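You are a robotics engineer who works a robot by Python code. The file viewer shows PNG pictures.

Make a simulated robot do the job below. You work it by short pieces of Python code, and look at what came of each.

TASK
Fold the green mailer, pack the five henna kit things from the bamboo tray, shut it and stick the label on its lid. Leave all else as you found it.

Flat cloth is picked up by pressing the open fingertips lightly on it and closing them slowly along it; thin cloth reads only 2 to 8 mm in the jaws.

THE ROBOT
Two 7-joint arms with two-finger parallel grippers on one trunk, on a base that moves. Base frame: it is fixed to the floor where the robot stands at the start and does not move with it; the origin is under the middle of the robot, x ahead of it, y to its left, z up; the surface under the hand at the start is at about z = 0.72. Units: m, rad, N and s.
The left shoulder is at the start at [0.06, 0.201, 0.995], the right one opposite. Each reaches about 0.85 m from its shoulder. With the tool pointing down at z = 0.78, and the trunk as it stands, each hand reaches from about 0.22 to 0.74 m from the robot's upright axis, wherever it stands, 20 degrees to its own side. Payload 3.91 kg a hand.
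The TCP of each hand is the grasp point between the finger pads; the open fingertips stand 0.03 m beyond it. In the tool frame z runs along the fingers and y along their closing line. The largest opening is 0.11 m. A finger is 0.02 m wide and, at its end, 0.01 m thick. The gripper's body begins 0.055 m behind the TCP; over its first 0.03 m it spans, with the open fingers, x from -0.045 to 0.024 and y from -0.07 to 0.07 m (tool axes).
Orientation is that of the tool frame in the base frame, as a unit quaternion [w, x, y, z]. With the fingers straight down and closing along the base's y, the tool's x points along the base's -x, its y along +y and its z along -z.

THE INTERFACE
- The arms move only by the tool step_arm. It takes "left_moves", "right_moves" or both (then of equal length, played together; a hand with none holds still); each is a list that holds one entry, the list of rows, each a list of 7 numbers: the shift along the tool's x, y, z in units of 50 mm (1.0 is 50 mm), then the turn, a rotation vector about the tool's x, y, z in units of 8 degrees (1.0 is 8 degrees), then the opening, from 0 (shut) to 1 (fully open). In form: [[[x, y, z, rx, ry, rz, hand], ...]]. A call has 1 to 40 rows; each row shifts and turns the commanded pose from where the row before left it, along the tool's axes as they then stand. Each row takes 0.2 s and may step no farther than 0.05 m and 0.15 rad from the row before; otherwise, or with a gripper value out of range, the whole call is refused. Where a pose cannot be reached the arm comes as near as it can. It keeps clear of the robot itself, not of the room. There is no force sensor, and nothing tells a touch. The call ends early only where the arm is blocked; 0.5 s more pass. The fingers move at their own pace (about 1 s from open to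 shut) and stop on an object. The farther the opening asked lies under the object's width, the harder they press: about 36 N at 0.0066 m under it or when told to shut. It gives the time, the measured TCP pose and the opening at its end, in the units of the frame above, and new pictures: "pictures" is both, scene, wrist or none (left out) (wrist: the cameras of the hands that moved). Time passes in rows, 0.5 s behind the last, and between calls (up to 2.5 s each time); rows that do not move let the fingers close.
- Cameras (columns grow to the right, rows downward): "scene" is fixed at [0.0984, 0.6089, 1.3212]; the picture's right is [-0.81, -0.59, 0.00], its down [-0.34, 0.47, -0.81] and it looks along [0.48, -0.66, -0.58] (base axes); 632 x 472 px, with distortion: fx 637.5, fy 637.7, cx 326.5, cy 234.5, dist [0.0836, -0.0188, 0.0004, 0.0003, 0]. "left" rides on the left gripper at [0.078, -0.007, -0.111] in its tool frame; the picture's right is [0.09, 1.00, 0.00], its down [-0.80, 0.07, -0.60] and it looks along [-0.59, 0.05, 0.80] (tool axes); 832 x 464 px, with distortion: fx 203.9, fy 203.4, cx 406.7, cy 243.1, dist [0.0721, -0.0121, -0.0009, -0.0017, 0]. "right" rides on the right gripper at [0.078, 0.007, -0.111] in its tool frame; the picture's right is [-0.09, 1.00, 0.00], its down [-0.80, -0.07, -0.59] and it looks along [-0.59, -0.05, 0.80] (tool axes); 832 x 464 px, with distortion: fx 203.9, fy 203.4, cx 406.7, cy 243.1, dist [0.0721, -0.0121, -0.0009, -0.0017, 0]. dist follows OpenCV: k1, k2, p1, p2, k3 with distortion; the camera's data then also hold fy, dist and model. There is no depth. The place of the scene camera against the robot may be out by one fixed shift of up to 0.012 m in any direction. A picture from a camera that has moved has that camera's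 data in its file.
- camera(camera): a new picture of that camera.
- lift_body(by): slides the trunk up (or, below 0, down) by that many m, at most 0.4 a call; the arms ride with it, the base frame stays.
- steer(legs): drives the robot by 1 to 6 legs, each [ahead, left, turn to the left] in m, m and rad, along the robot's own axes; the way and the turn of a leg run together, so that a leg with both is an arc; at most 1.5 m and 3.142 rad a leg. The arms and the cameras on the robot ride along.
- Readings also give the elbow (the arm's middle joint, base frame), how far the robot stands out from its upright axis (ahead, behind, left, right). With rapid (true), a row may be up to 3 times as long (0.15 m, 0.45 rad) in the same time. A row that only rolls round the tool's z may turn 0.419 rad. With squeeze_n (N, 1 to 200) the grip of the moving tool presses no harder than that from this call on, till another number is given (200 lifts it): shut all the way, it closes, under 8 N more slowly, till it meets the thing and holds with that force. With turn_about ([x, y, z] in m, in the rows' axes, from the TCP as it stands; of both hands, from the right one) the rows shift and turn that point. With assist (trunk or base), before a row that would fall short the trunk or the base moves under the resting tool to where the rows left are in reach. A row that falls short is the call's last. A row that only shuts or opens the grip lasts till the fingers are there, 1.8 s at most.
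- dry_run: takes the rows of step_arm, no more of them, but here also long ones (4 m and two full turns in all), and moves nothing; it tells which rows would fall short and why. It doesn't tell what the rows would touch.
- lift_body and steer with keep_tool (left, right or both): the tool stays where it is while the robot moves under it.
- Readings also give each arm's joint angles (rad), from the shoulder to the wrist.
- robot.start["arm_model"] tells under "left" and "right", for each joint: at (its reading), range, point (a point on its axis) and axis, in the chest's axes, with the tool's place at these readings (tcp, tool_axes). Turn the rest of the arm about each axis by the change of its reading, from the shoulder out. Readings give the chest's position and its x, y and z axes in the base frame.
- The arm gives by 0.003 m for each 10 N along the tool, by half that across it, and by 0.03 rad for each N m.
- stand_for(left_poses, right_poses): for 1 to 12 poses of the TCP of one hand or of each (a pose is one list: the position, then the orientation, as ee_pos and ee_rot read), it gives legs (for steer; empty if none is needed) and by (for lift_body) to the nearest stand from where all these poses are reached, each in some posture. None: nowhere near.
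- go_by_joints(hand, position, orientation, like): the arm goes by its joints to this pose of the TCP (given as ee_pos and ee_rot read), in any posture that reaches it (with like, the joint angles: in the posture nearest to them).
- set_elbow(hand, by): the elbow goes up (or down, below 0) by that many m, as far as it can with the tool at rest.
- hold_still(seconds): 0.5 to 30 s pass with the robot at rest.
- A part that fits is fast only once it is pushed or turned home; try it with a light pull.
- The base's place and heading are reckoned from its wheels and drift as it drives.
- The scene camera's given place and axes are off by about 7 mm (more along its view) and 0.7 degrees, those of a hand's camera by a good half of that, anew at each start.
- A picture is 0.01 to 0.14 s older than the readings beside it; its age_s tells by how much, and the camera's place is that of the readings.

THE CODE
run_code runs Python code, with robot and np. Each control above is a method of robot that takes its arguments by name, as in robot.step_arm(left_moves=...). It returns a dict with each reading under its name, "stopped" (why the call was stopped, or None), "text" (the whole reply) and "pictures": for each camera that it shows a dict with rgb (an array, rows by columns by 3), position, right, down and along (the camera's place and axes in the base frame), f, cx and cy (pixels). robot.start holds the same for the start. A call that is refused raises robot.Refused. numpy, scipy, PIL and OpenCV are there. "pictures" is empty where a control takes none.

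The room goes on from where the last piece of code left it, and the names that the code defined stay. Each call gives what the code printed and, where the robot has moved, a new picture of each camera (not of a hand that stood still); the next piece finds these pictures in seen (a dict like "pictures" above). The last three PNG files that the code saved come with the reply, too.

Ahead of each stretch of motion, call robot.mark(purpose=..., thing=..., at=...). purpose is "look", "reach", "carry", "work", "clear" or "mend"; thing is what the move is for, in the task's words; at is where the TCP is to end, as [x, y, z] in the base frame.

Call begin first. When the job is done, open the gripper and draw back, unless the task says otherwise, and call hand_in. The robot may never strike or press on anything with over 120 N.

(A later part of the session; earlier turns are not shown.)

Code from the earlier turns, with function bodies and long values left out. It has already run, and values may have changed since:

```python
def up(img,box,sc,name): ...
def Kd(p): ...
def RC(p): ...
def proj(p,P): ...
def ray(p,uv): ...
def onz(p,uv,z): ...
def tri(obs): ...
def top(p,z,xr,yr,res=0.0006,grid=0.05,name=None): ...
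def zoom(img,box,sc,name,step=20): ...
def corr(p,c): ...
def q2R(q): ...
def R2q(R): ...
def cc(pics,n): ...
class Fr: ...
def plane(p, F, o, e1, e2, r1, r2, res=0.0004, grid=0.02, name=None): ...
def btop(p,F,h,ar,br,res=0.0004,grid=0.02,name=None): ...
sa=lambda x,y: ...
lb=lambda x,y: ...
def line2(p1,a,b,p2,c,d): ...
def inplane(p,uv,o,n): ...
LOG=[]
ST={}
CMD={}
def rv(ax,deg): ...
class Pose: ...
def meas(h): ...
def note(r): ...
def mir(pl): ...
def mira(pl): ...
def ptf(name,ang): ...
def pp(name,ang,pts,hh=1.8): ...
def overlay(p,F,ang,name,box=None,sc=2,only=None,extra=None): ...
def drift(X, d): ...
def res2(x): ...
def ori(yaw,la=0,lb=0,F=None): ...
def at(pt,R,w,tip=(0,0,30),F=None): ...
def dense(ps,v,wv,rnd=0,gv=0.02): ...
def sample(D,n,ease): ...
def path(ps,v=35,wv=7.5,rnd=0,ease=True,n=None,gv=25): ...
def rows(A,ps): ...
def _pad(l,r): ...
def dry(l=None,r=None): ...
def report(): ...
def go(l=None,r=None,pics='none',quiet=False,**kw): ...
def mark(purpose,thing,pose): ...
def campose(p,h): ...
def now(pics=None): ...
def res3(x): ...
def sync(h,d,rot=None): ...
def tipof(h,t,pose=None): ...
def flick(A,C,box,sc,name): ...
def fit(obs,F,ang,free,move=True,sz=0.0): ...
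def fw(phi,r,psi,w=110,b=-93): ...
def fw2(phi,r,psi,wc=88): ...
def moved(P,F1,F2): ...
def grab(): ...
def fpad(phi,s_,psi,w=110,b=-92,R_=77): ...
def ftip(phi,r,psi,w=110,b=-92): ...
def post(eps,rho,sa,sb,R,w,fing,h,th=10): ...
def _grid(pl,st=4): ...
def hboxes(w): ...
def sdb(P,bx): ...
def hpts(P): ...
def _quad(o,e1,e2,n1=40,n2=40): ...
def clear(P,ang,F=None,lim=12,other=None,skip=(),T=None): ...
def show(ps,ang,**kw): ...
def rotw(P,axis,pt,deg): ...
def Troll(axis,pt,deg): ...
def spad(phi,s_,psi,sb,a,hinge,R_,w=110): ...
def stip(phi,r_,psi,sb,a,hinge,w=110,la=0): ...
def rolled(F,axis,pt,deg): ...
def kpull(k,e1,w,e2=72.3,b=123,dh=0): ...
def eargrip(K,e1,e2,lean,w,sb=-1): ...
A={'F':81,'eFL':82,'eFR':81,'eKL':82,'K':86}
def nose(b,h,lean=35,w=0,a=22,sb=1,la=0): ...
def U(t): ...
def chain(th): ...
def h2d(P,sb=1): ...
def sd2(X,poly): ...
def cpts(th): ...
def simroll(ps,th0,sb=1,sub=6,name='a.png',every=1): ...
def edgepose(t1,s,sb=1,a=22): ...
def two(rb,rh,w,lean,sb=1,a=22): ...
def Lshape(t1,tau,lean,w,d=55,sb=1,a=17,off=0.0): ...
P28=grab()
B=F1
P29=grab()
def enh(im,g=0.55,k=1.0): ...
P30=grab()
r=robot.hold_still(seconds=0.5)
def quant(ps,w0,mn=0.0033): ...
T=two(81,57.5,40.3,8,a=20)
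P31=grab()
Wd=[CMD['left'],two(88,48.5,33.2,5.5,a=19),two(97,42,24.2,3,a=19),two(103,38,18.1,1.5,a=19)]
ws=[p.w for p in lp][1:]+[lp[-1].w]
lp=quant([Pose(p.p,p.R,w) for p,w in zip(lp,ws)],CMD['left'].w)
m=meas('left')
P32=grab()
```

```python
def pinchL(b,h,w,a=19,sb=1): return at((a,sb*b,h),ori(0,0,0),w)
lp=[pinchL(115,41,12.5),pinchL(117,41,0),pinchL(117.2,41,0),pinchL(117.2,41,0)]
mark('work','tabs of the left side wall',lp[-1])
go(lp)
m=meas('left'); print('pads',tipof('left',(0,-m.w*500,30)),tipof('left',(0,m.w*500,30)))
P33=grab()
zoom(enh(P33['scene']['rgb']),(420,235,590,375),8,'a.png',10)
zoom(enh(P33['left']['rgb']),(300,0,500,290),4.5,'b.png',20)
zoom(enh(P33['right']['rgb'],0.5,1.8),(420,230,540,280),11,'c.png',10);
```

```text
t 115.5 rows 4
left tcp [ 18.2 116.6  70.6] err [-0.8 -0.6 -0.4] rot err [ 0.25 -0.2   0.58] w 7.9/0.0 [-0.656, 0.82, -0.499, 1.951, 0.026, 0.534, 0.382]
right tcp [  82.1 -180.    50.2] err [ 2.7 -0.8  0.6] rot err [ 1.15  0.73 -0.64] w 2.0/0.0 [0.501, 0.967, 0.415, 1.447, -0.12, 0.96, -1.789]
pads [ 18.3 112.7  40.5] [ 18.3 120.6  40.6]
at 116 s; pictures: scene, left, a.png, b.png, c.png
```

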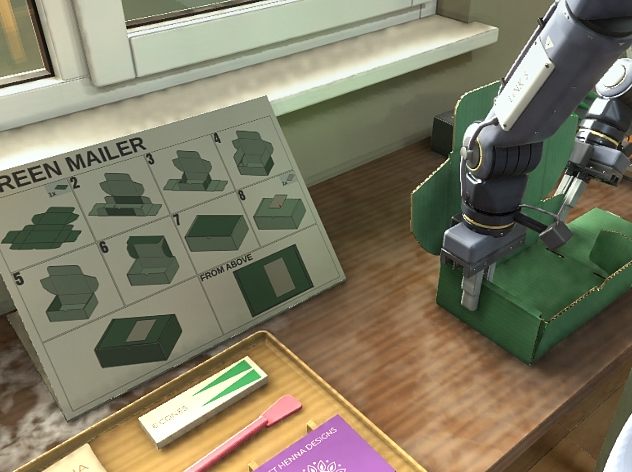

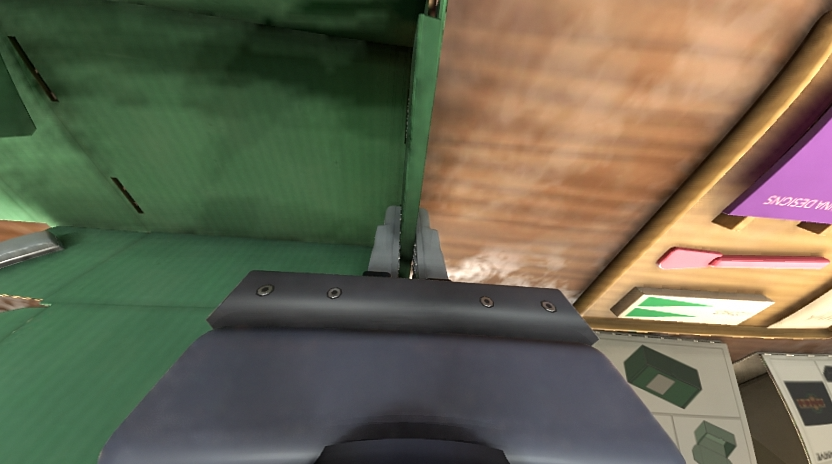

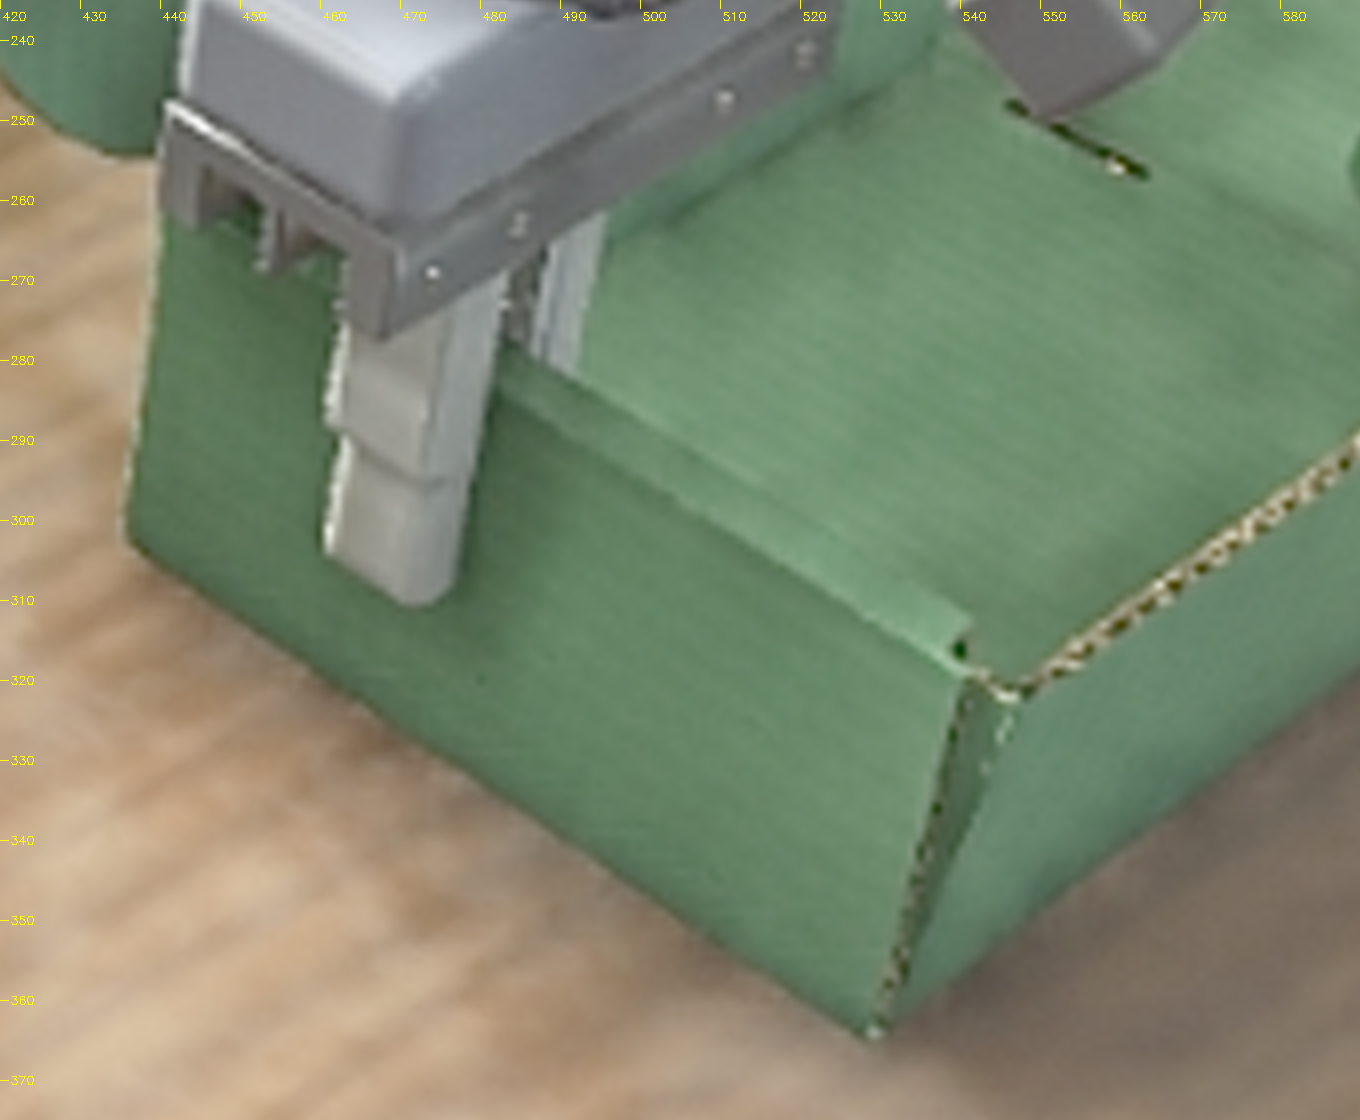

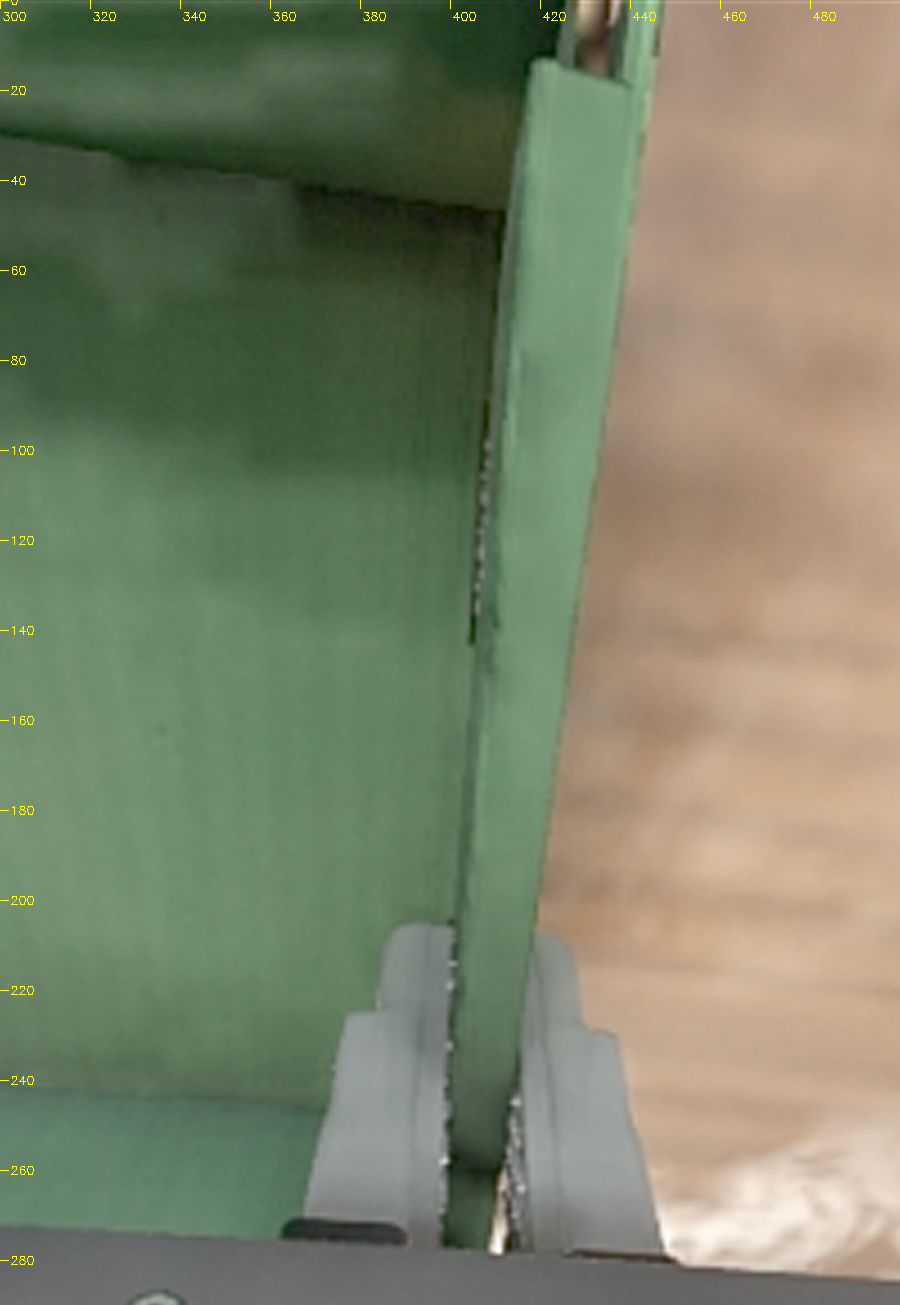

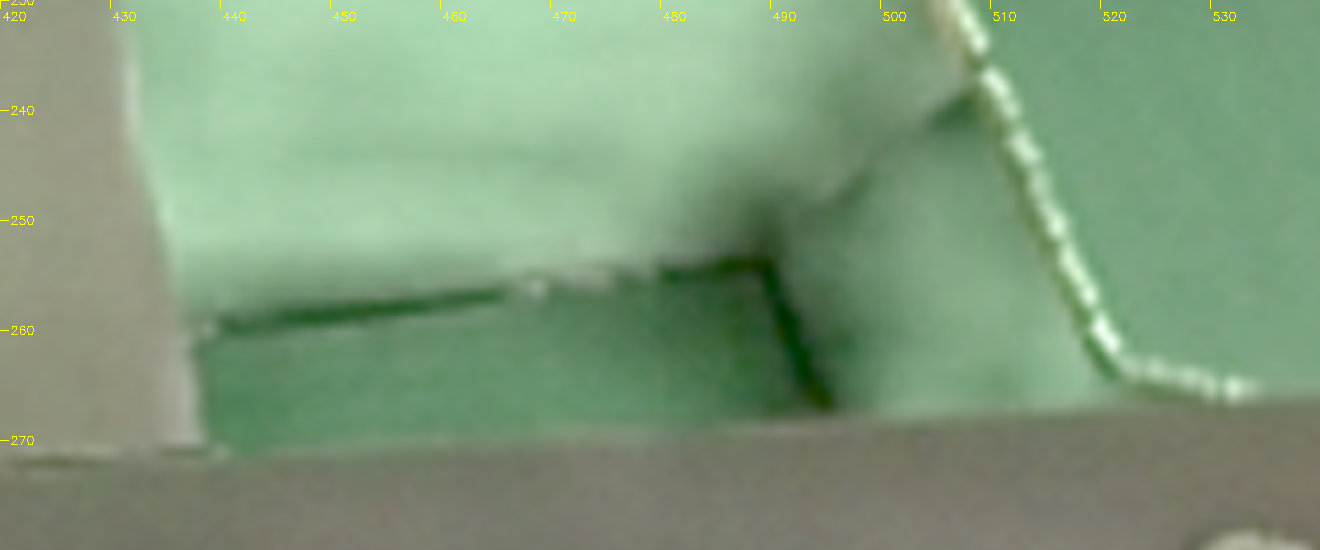

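```python
print({k:v for k,v in ST.items() if 'joint' not in k})
print([k for k in LOG[-1]['st']])
S=cc(P33,'scene'); Lc=cc(P33,'left')
for nm,u,v in [('h3f',(418,13),(541,312.5)),('h2f',(440,18),(537.5,317))]:
    X,e=tri([(Lc,u),(S,v)]); print(nm,np.round(B.l(X)*1000,1),np.round(np.array(e)*1000,1))
zoom(enh(Lc['rgb'],0.5,1.5),(385,70,435,160),14,'b.png',10)
zoom(enh(S['rgb']),(520,300,560,340),25,'a.png',10);
```

```text
{'stopped': None, 'time': 115.5, 'left_ee_pos': [0.3352, -0.0319, 0.7897], 'left_ee_rot': [0.002, 0.113, 0.994, 0.002], 'left_width': 0.0079, 'left_elbow': [0.2001, 0.0554, 1.2645], 'right_ee_pos': [0.3278, -0.3352, 0.7693], 'right_ee_rot': [0.226, -0.58, 0.752, 0.217], 'right_width': 0.002, 'right_elbow': [0.0627, -0.4601, 1.1288], 'trunk travel left (down, up)': [-0.439, 0.151], 'robot x, y, heading': [-0.0888, 0.0156, -0.345], 'stands out': [0.584, 0.287, 0.298, 0.47], 'chest position': [-0.0854, 0.0139, 0.9944], 'chest axes': [[0.9388, -0.3444, -0.0022], [0.3444, 0.9388, 0.0008], [0.0018, -0.0015, 1.0]], 'arm_model': {'left': {'at': [-0.54559, 0.87546, -0.07191, 1.30097, -0.27629, 1.1507, 0.63146], 'range': [[-2.25147, 2.25147], [-1.46608, 2.05949], [-2.56563, 2.56563], [0.03491, 2.6529], [-2.86234, 2.86234], [-2.00713, 2.00713], [-3.00197, 3.00197]], 'point': [[0.0586, 0.1471, -0.151], [0.0583, 0.2024, 0.0001], [0.1247, 0.1868, 0.0751], [0.2798, 0.1504, 0.2501], [0.3534, 0.0966, 0.2096], [0.51, -0.0179, 0.1236], [0.5102, -0.0179, 0.0536]], 'axis': [[-0.0016, 0.3439, 0.939], [0.5194, 0.8027, -0.2931], [-0.6552, 0.1539, -0.7397], [0.4787, 0.842, -0.2488], [-0.738, 0.5394, 0.4055], [0.5903, 0.8072, 0.0006], [-0.0024, 0.001, 1.0]], 'slides': [False, False, False, False, False, False, False], 'tcp': [0.5105, -0.0181, -0.0814], 'tool_axes': [[-1.0, 0.0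, -0.0024], [0.0, 1.0, -0.001], [0.0024, -0.001, -1.0]]}, 'right': {'at': [0.44104, 0.08465, -0.12339, 2.03331, -0.37559, 0.86725, -0.34086], 'range': [[-2.25147, 2.25147], [-1.46608, 2.05949], [-2.56563, 2.56563], [0.03491, 2.6529], [-2.86234, 2.86234], [-2.00713, 2.00713], [-3.00197, 3.00197]], 'point': [[0.0586, -0.1454, -0.1507], [0.0583, -0.2004, 0.0005], [0.0659, -0.2384, 0.0942], [0.0836, -0.327, 0.3129], [0.1555, -0.3526, 0.2485], [0.3083, -0.4068, 0.1117], [0.3085, -0.4069, 0.0417]], 'axis': [[0.0016, 0.3419, -0.9397], [0.4264, 0.8498, 0.3099], [0.0749, -0.3747, 0.9241], [0.5341, 0.7977, 0.2801], [0.7202, -0.2558, -0.6449], [0.3344, 0.9424, -0.0004], [0.0024, -0.0012, -1.0]], 'slides': [False, False, False, False, False, False, False], 'tcp': [0.3088, -0.4071, -0.0933], 'tool_axes': [[-1.0, 0.0001, -0.0024], [0.0001, 1.0, -0.0012], [0.0024, -0.0012, -1.0]]}}, 'stopped in row 10 (left hand)': 'the arm was blocked; the commanded pose is now the measured one'}
['stopped', 'time', 'left_ee_pos', 'left_ee_rot', 'left_width', 'left_joint angles', 'left_elbow', 'right_ee_pos', 'right_ee_rot', 'right_width', 'right_joint angles', 'right_elbow', 'trunk travel left (down, up)', 'robot x, y, heading', 'stands out', 'chest position', 'chest axes', 'arm_model', "left joints allow a turn about the tool's z of", "right joints allow a turn about the tool's z of", 'stopped in row 10 (left hand)']
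h3f [-75.6 111.6  83.6] [0.5 0.5]
h2f [-76.  118.5  80.5] [0.3 0.3]
at 116 s; pictures: b.png, a.png
```

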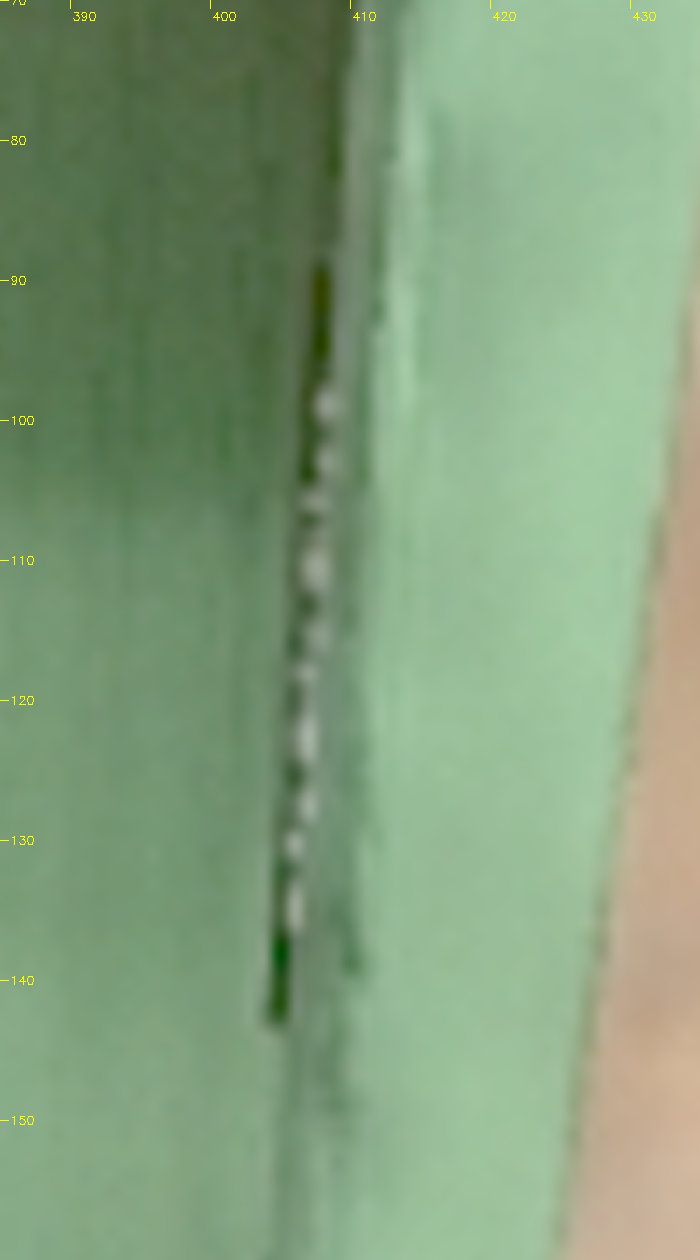

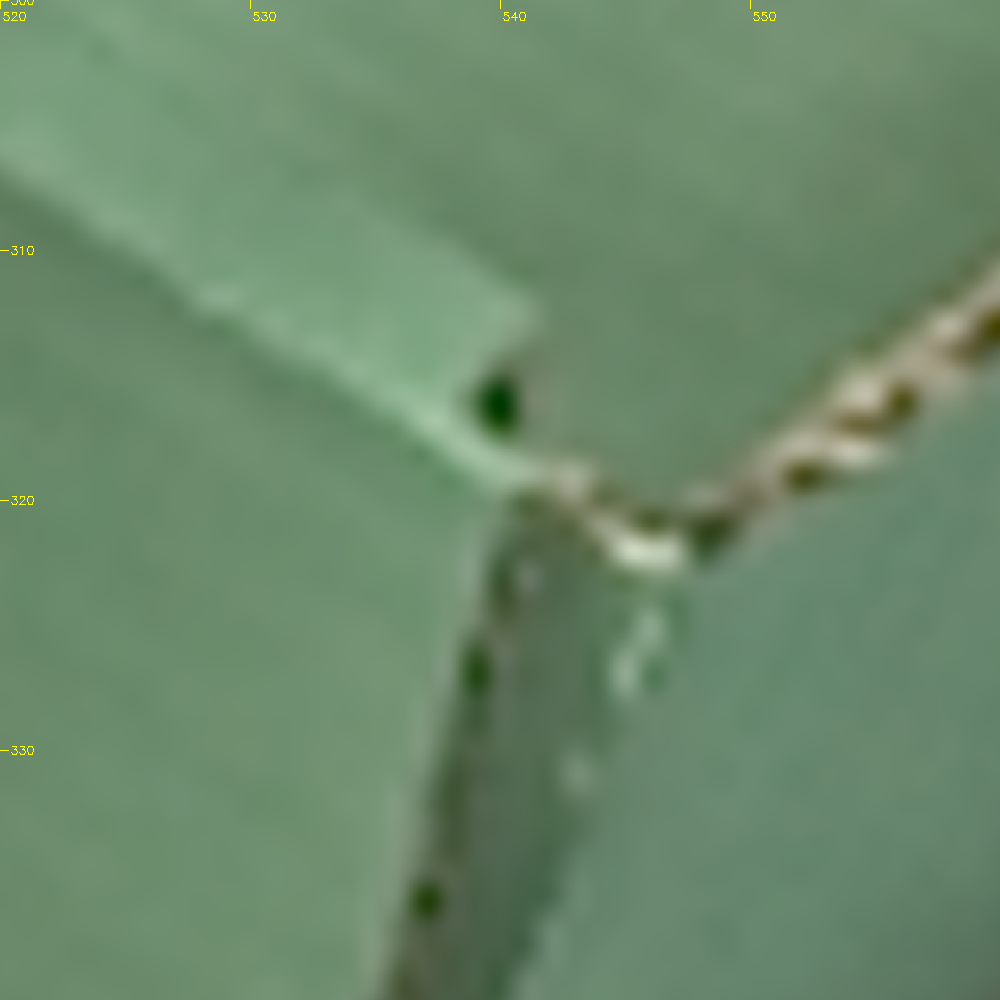

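```python
R2=rotw(CMD['right'],(0,-1,0),(77.5,0,2),3.5)
lp=[pinchL(117,38,0),pinchL(117,34,0),pinchL(117,31,0),pinchL(117,31,0),pinchL(116,32,14),pinchL(115.5,33,14),pinchL(115.5,33,14)]
mark('work','tabs of the left side wall',lp[-1])
go(lp,path([CMD['right'],R2],n=2))
m=meas('left'); print('pads',tipof('left',(0,-m.w*500,30)),tipof('left',(0,m.w*500,30)))
P34=grab()
zoom(enh(P34['scene']['rgb']),(420,235,590,375),8,'a.png',10)
zoom(enh(P34['left']['rgb'],0.5,1.5),(340,0,480,290),5,'b.png',20)
zoom(enh(P34['right']['rgb'],0.5,1.8),(420,230,540,280),11,'c.png',10);
```

```text
t 117.1 rows 7
left tcp [ 16.9 116.7  61.6] err [-2.1  1.2 -1.4] rot err [ 0.15 -0.33  0.34] w 14.7/14.0 [-0.639, 0.834, -0.485, 1.955, 0.031, 0.51, 0.374]
right tcp [  79.9 -179.1   52.3] err [3.4 0.1 2.7] rot err [ 1.09  1.17 -0.45] w 2.0/0.0 [0.525, 0.946, 0.431, 1.496, -0.124, 0.897, -1.822]
pads [ 17.1 109.4  31.5] [ 17.1 124.1  31.6]
at 117 s; pictures: scene, right, left, a.png, b.png, c.png
```

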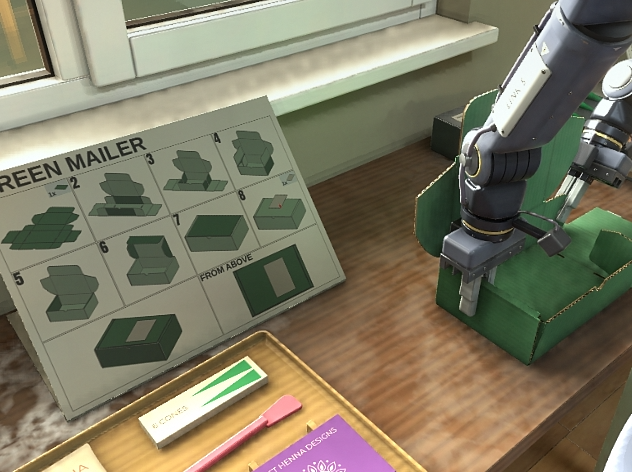

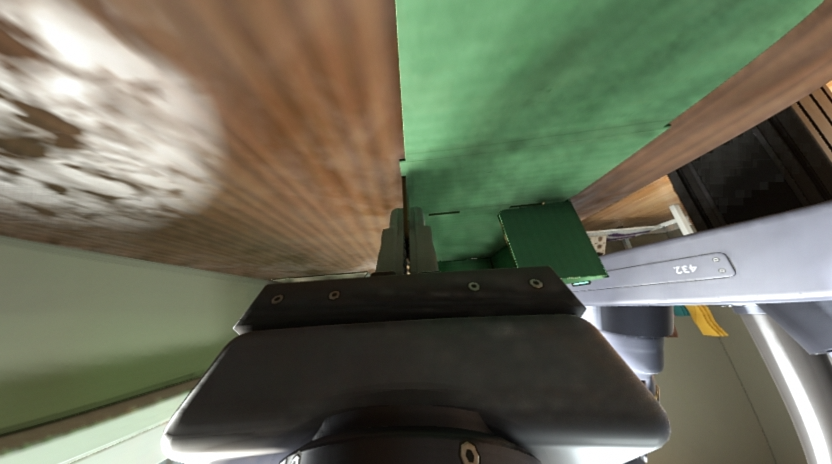

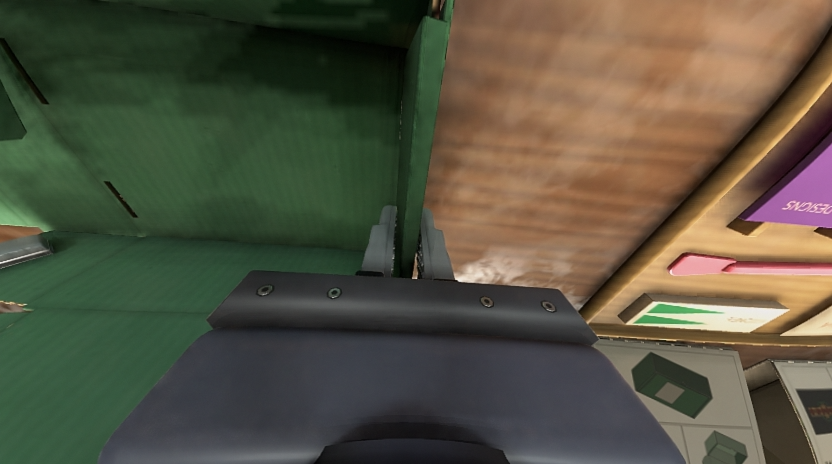

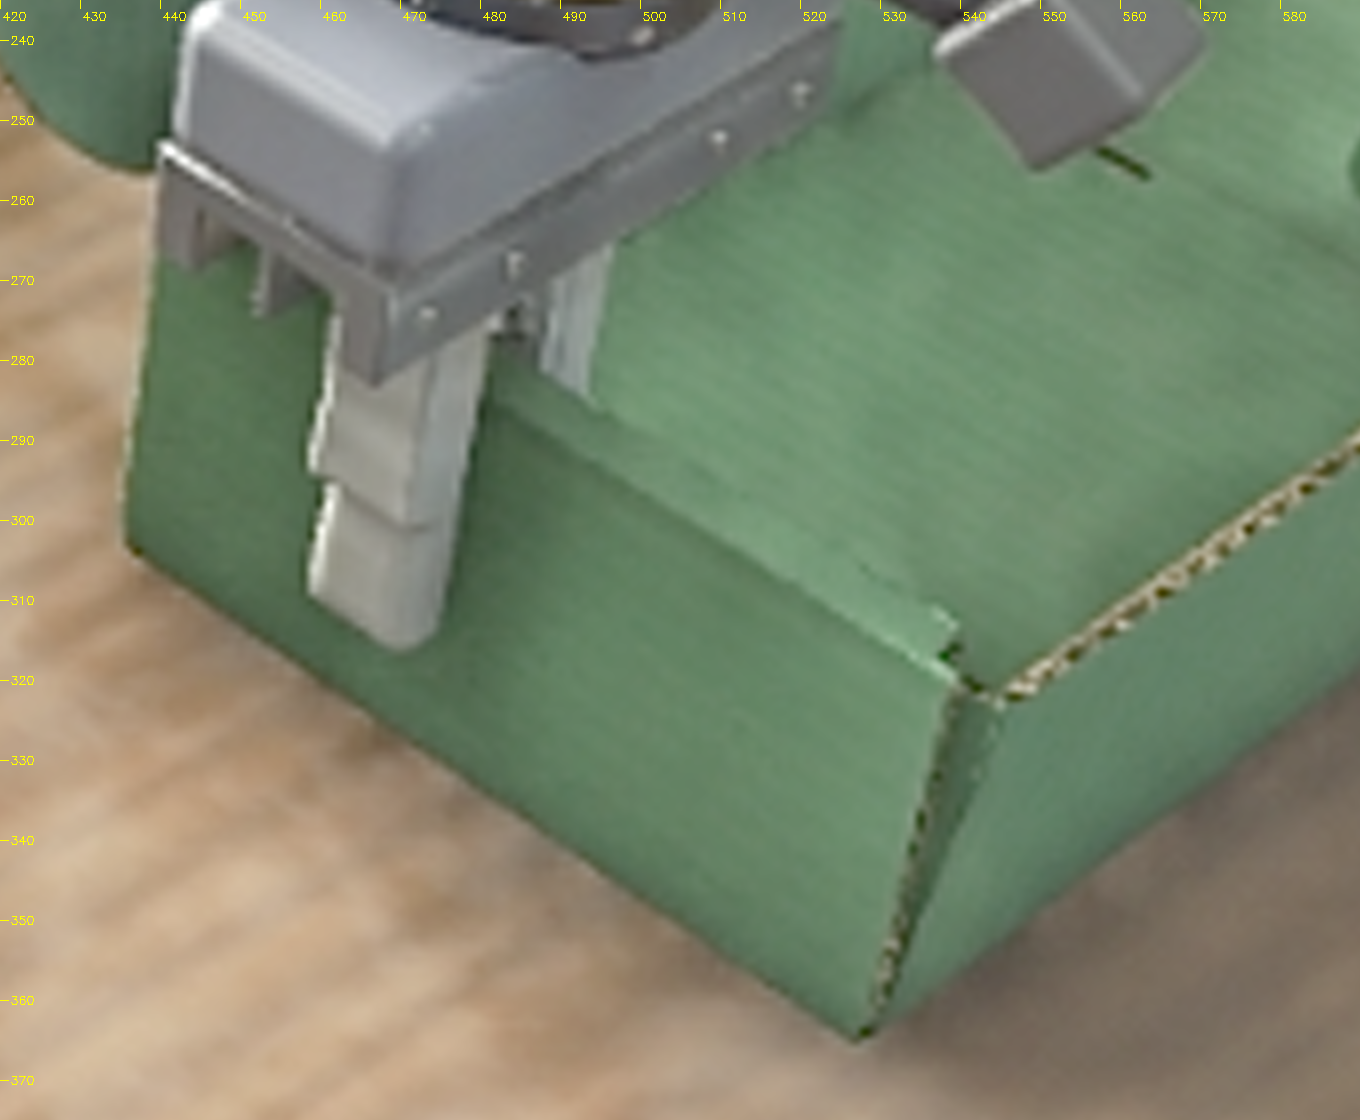

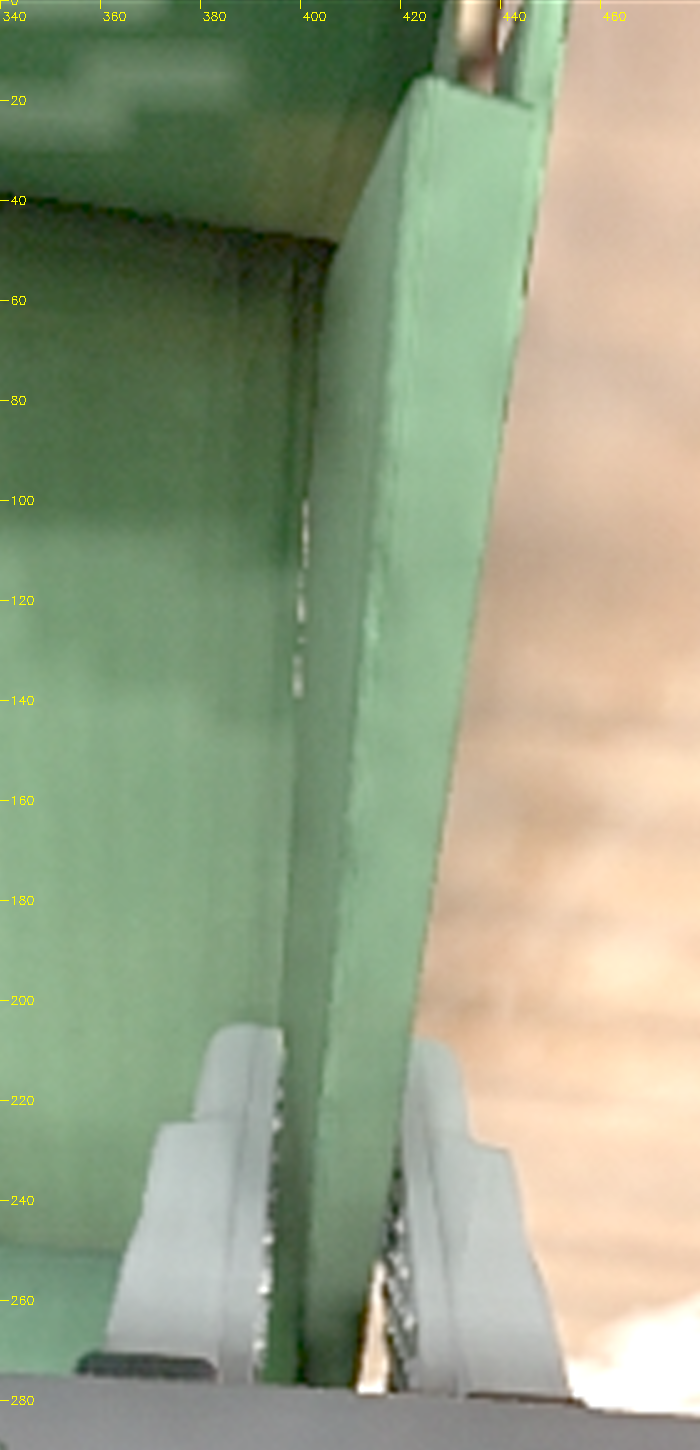

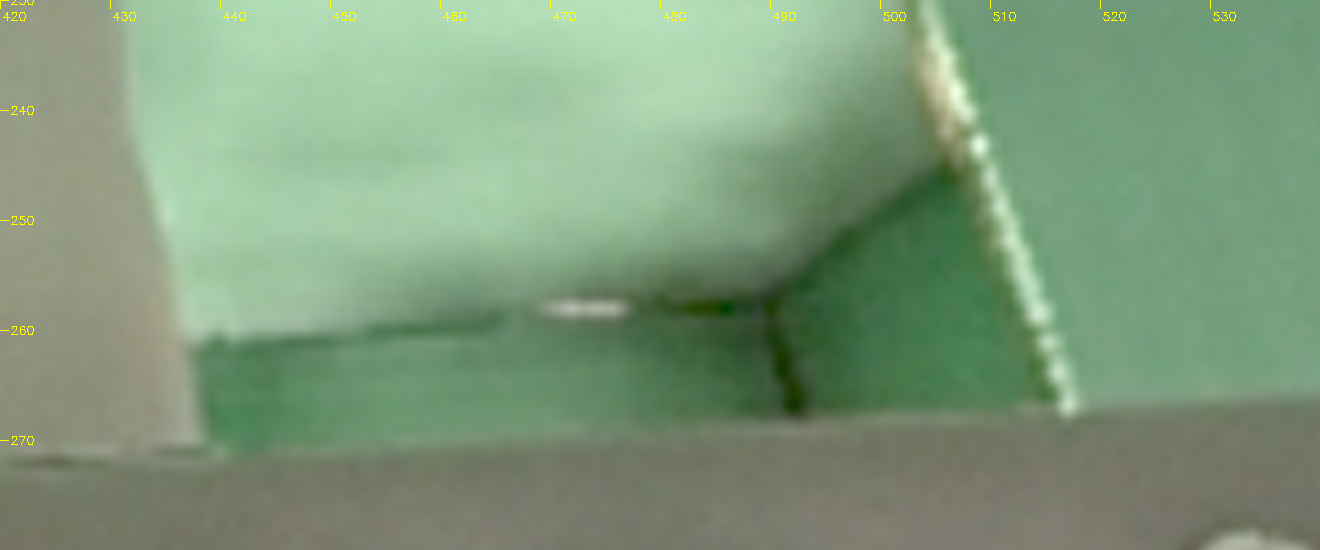

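```python
S=cc(P34,'scene'); Lc=cc(P34,'left'); Lp=cc(P33,'left')
print('tab now',np.round(B.l(onz(Lc,(400.3,120),B.o[2]+0.004))*1000,1),'tab pinched',np.round(B.l(onz(Lp,(406.8,118),B.o[2]+0.004))*1000,1),'slot edge',np.round(B.l(onz(Lp,(404.3,140),B.o[2]+0.0035))*1000,1))
def palm(hplate,lam,w,a=17,sb=1,bt=119.0,lb=2.5):
    "front plate edge (x=24,z=-55) at height hplate, tips centred at a, bt"
    R=ori(0,-lam,0); R=B.R@rv((1,0,0),sb*lb)@B.R.T@R
    P=at((a,sb*bt,20),R,w); e=B.l(P.pt(np.array([24,0,-55])/1000))*1000
    return P.sh((0,0,hplate-e[2]))
for hp in (95,84,81,72):
    P=palm(hp,27,12); print(hp,tipof('left',(10,0,30),P),tipof('left',(24,0,-55),P),clear(P,dict(A,K=88,F=83,oL=90,sL=80,iL=100,eFL=90,eKL=90),skip=('iL','oL','sL','eKL','eFL')))
lp=path([CMD['left'],palm(94,27,14.0,bt=117.5)],v=20,wv=5)+path([palm(94,27,0),palm(74,27,0)],v=5)
dry(lp)
```

```text
tab now [[-42.3 107.9   4. ]] tab pinched [[-42.7 111.7   4. ]] slot edge [[-28.7 111.1   3.5]]
95 [  8.1 119.2  25.7] [-43.  116.2  95. ] 
84 [  8.1 119.2  14.7] [-43.  116.2  84. ] 
81 [  8.1 119.2  11.7] [-43.  116.2  81. ] base/tip- 10.4; table 9.5
72 [  8.1 119.2   2.7] [-43.  116.2  72. ] base/tip- 2.0; table 0.5
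dry(14 rows): every row is in reach
at 117 s; pictures: scene
```

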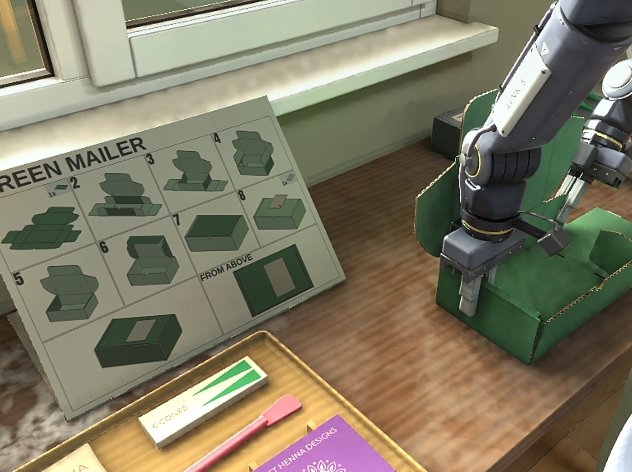

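```python
Aq=dict(A,K=88,F=83,oL=90,sL=80,iL=100,eFL=90,eKL=90)
P1_=palm(97,27,14.0,a=30,bt=117.0,lb=1.5)
print(clear(palm(80,27,9,a=30),Aq,skip=('iL','oL','sL','eKL','eFL'),lim=15))
lp=path([CMD['left'],P1_],v=20,wv=5)
mark('work','tabs of the left side wall',palm(81,27,0,a=30))
r=go(lp)
if not r['stopped'] and np.linalg.norm(meas('left').p-CMD['left'].p)<0.005:
    Q=palm(96,27,0,a=30,bt=118.6)
    lp=[Q]*3+path([Q,palm(78,27,0,a=30,bt=118.6)],v=5,ease=False)
    go(lp,squeeze_n=9)
print('plate',tipof('left',(24,0,-55)),'tip',tipof('left',(10,0,30)))
P35=grab()
zoom(enh(P35['scene']['rgb']),(420,235,590,375),8,'a.png',10)
zoom(enh(P35['left']['rgb'],0.5,1.5),(300,0,520,290),4.5,'b.png',20)
zoom(enh(P35['right']['rgb'],0.5,1.8),(420,230,540,280),11,'c.png',10);
```

```text
base/tip- 9.4; table 8.6
t 119.2 rows 8
left tcp [ 16.1 117.   58.1] err [-0.2  0.7 -0.8] rot err [-0.09 -0.2  -0.06] w 13.9/14.0 [-0.997, 0.984, -0.733, 2.243, 0.068, -0.145, 0.553]
right tcp [  80.3 -180.    51.5] err [ 3.9 -0.8  1.9] rot err [ 0.61  1.03 -0.74] w 2.0/0.0 [0.524, 0.944, 0.429, 1.497, -0.126, 0.89, -1.82]
t 121.0 rows 7
left tcp [ 14.9 115.8  45.8] err [-1.5 -1.7  5.8] rot err [-1.27 -0.11 -0.33] w 10.0/0.0 [-0.962, 1.019, -0.702, 2.239, 0.068, -0.19, 0.557]
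right tcp [  80.5 -180.5   51.5] err [ 4.1 -1.3  1.9] rot err [ 0.8   0.97 -1.02] w 2.0/0.0 [0.524, 0.944, 0.428, 1.496, -0.127, 0.888, -1.819]
plate [-31.5 115.2  83.8] tip [ 19.7 116.4  14.5]
at 121 s; pictures: scene, left, a.png, b.png, c.png
```

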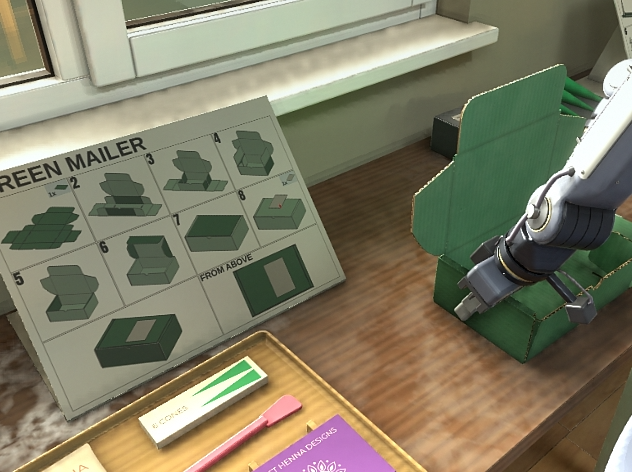

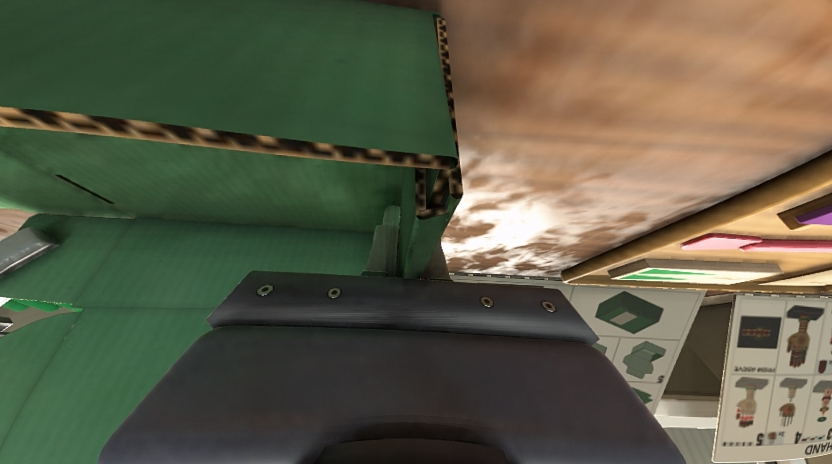

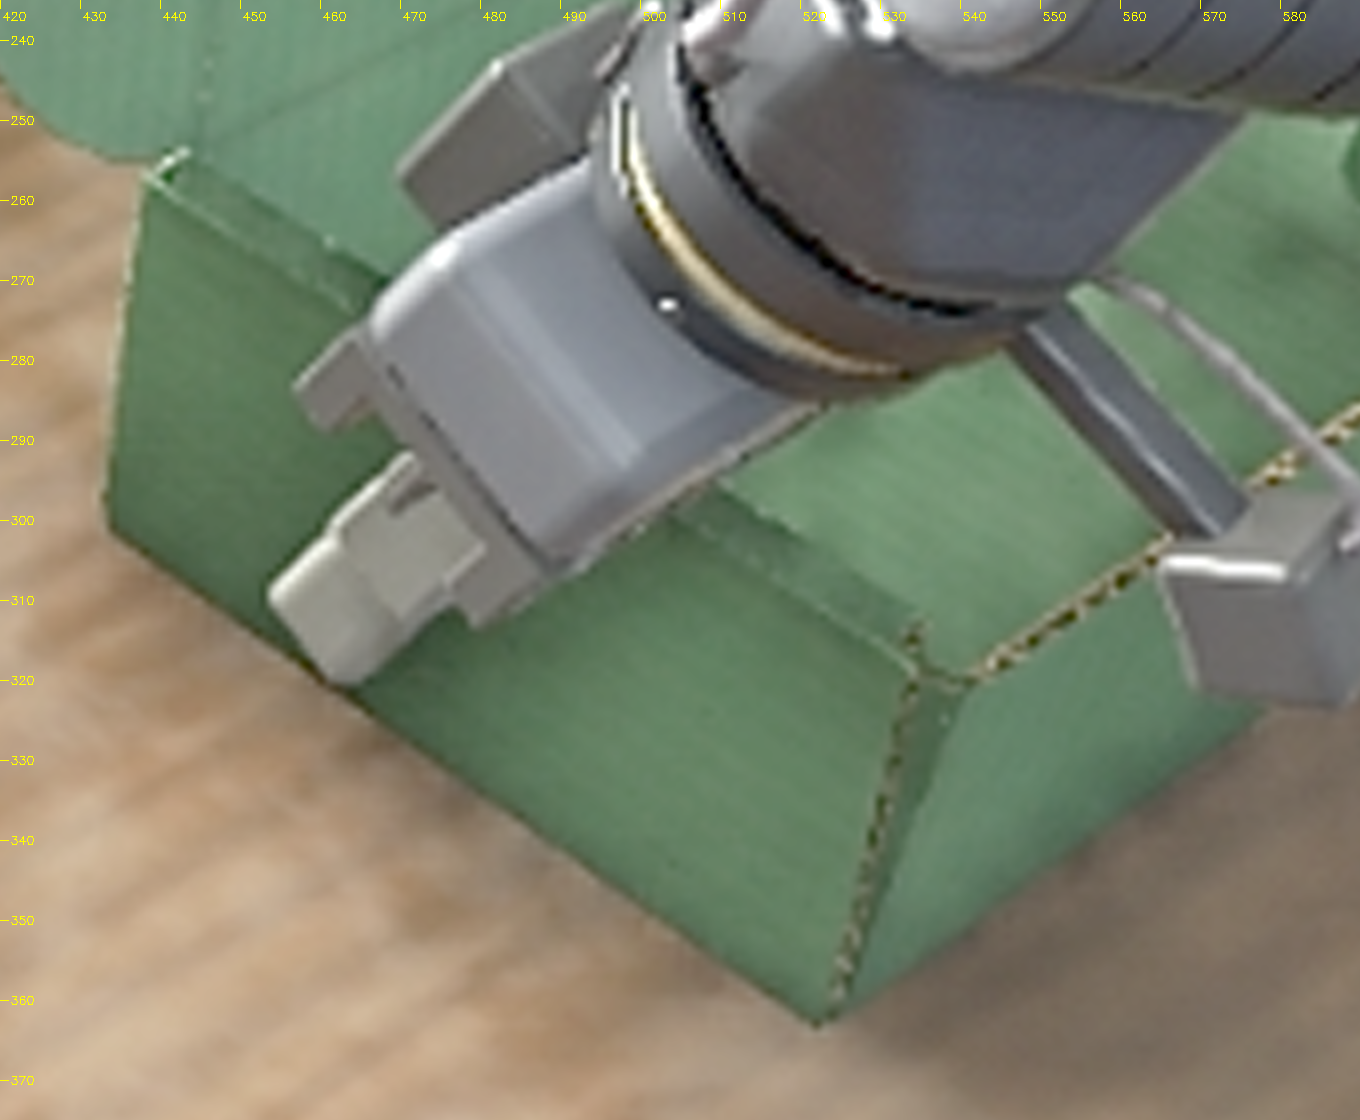

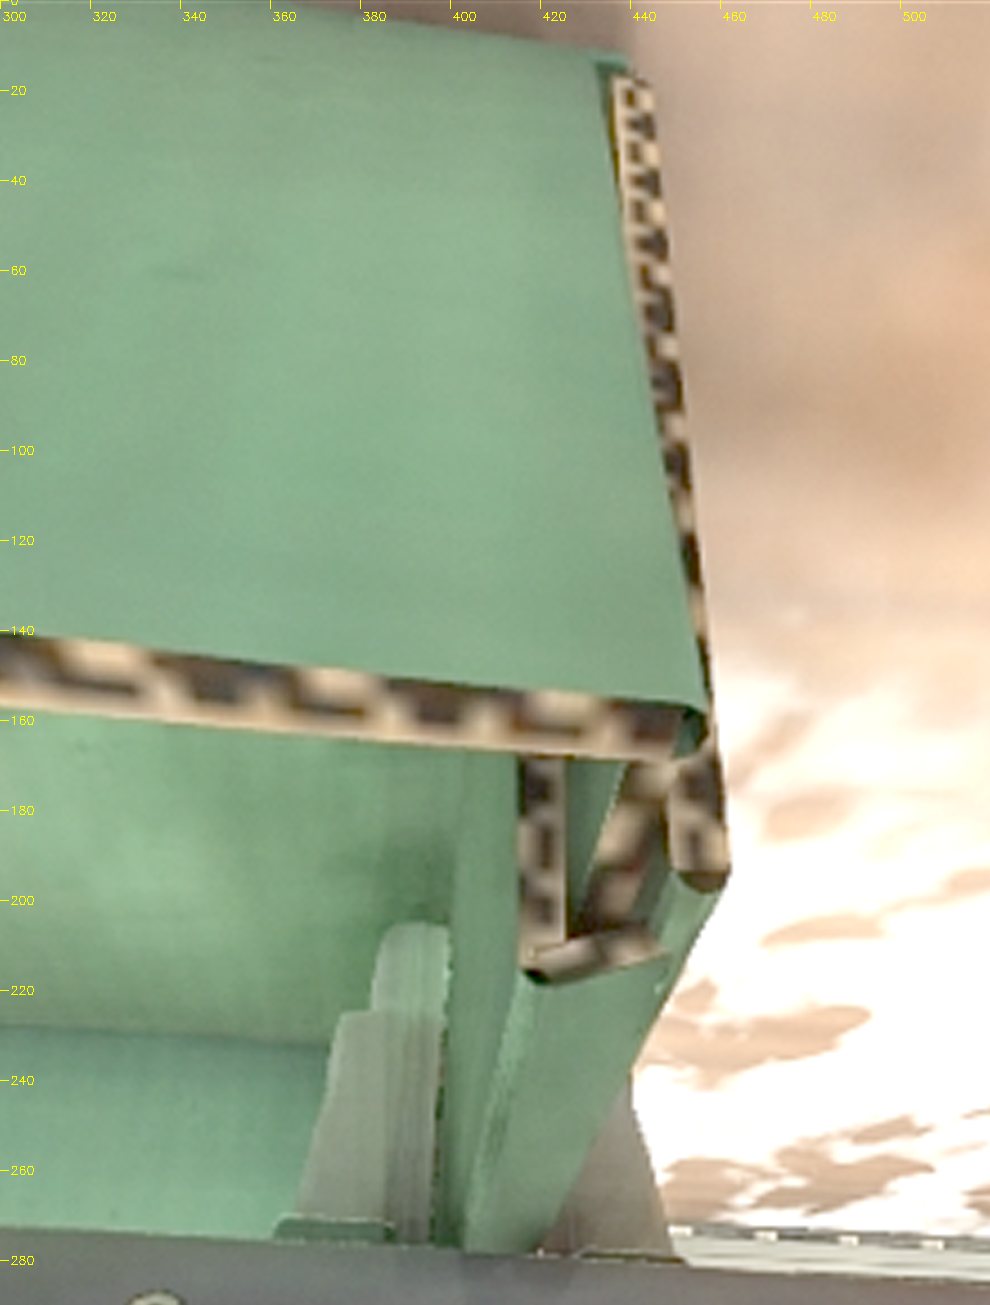

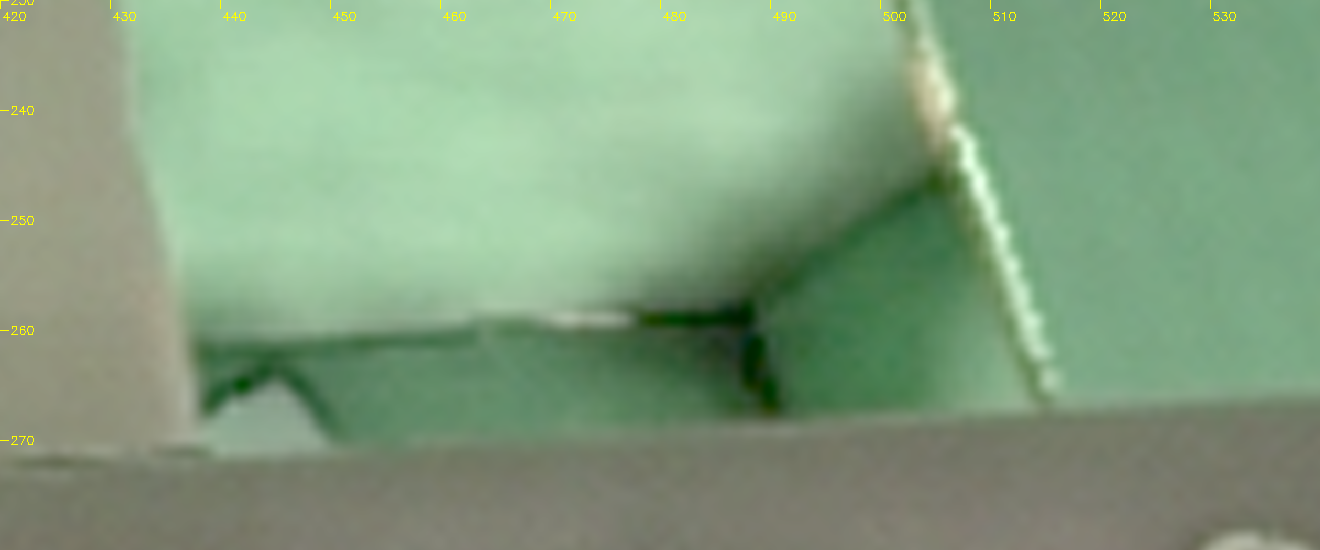

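```python
lp=path([CMD['left'],CMD['left'].sh((0,0,-6.5))],n=3,ease=False); lp+=[lp[-1]]
go(lp)
print('plate',tipof('left',(24,0,-55)),'tip',tipof('left',(10,0,30)))
P36=grab()
zoom(enh(P36['left']['rgb'],0.5,1.5),(360,140,480,290),8,'b.png',10)
zoom(enh(P36['right']['rgb'],0.5,1.8),(420,230,540,280),11,'c.png',10);
```

```text
t 121.9 rows 4
left tcp [ 14.9 116.8  42.8] err [-1.4 -0.6  9.3] rot err [-1.27  0.36 -0.07] w 10.3/0.0 [-0.951, 1.025, -0.695, 2.231, 0.066, -0.18, 0.557]
right tcp [  80.4 -180.4   51.5] err [ 4.  -1.2  1.9] rot err [ 0.8   0.97 -1.02] w 2.0/0.0 [0.524, 0.946, 0.428, 1.494, -0.127, 0.888, -1.819]
plate [-31.2 116.1  81.2] tip [ 19.5 117.5  11.5]
at 122 s; pictures: scene, b.png, c.png
```

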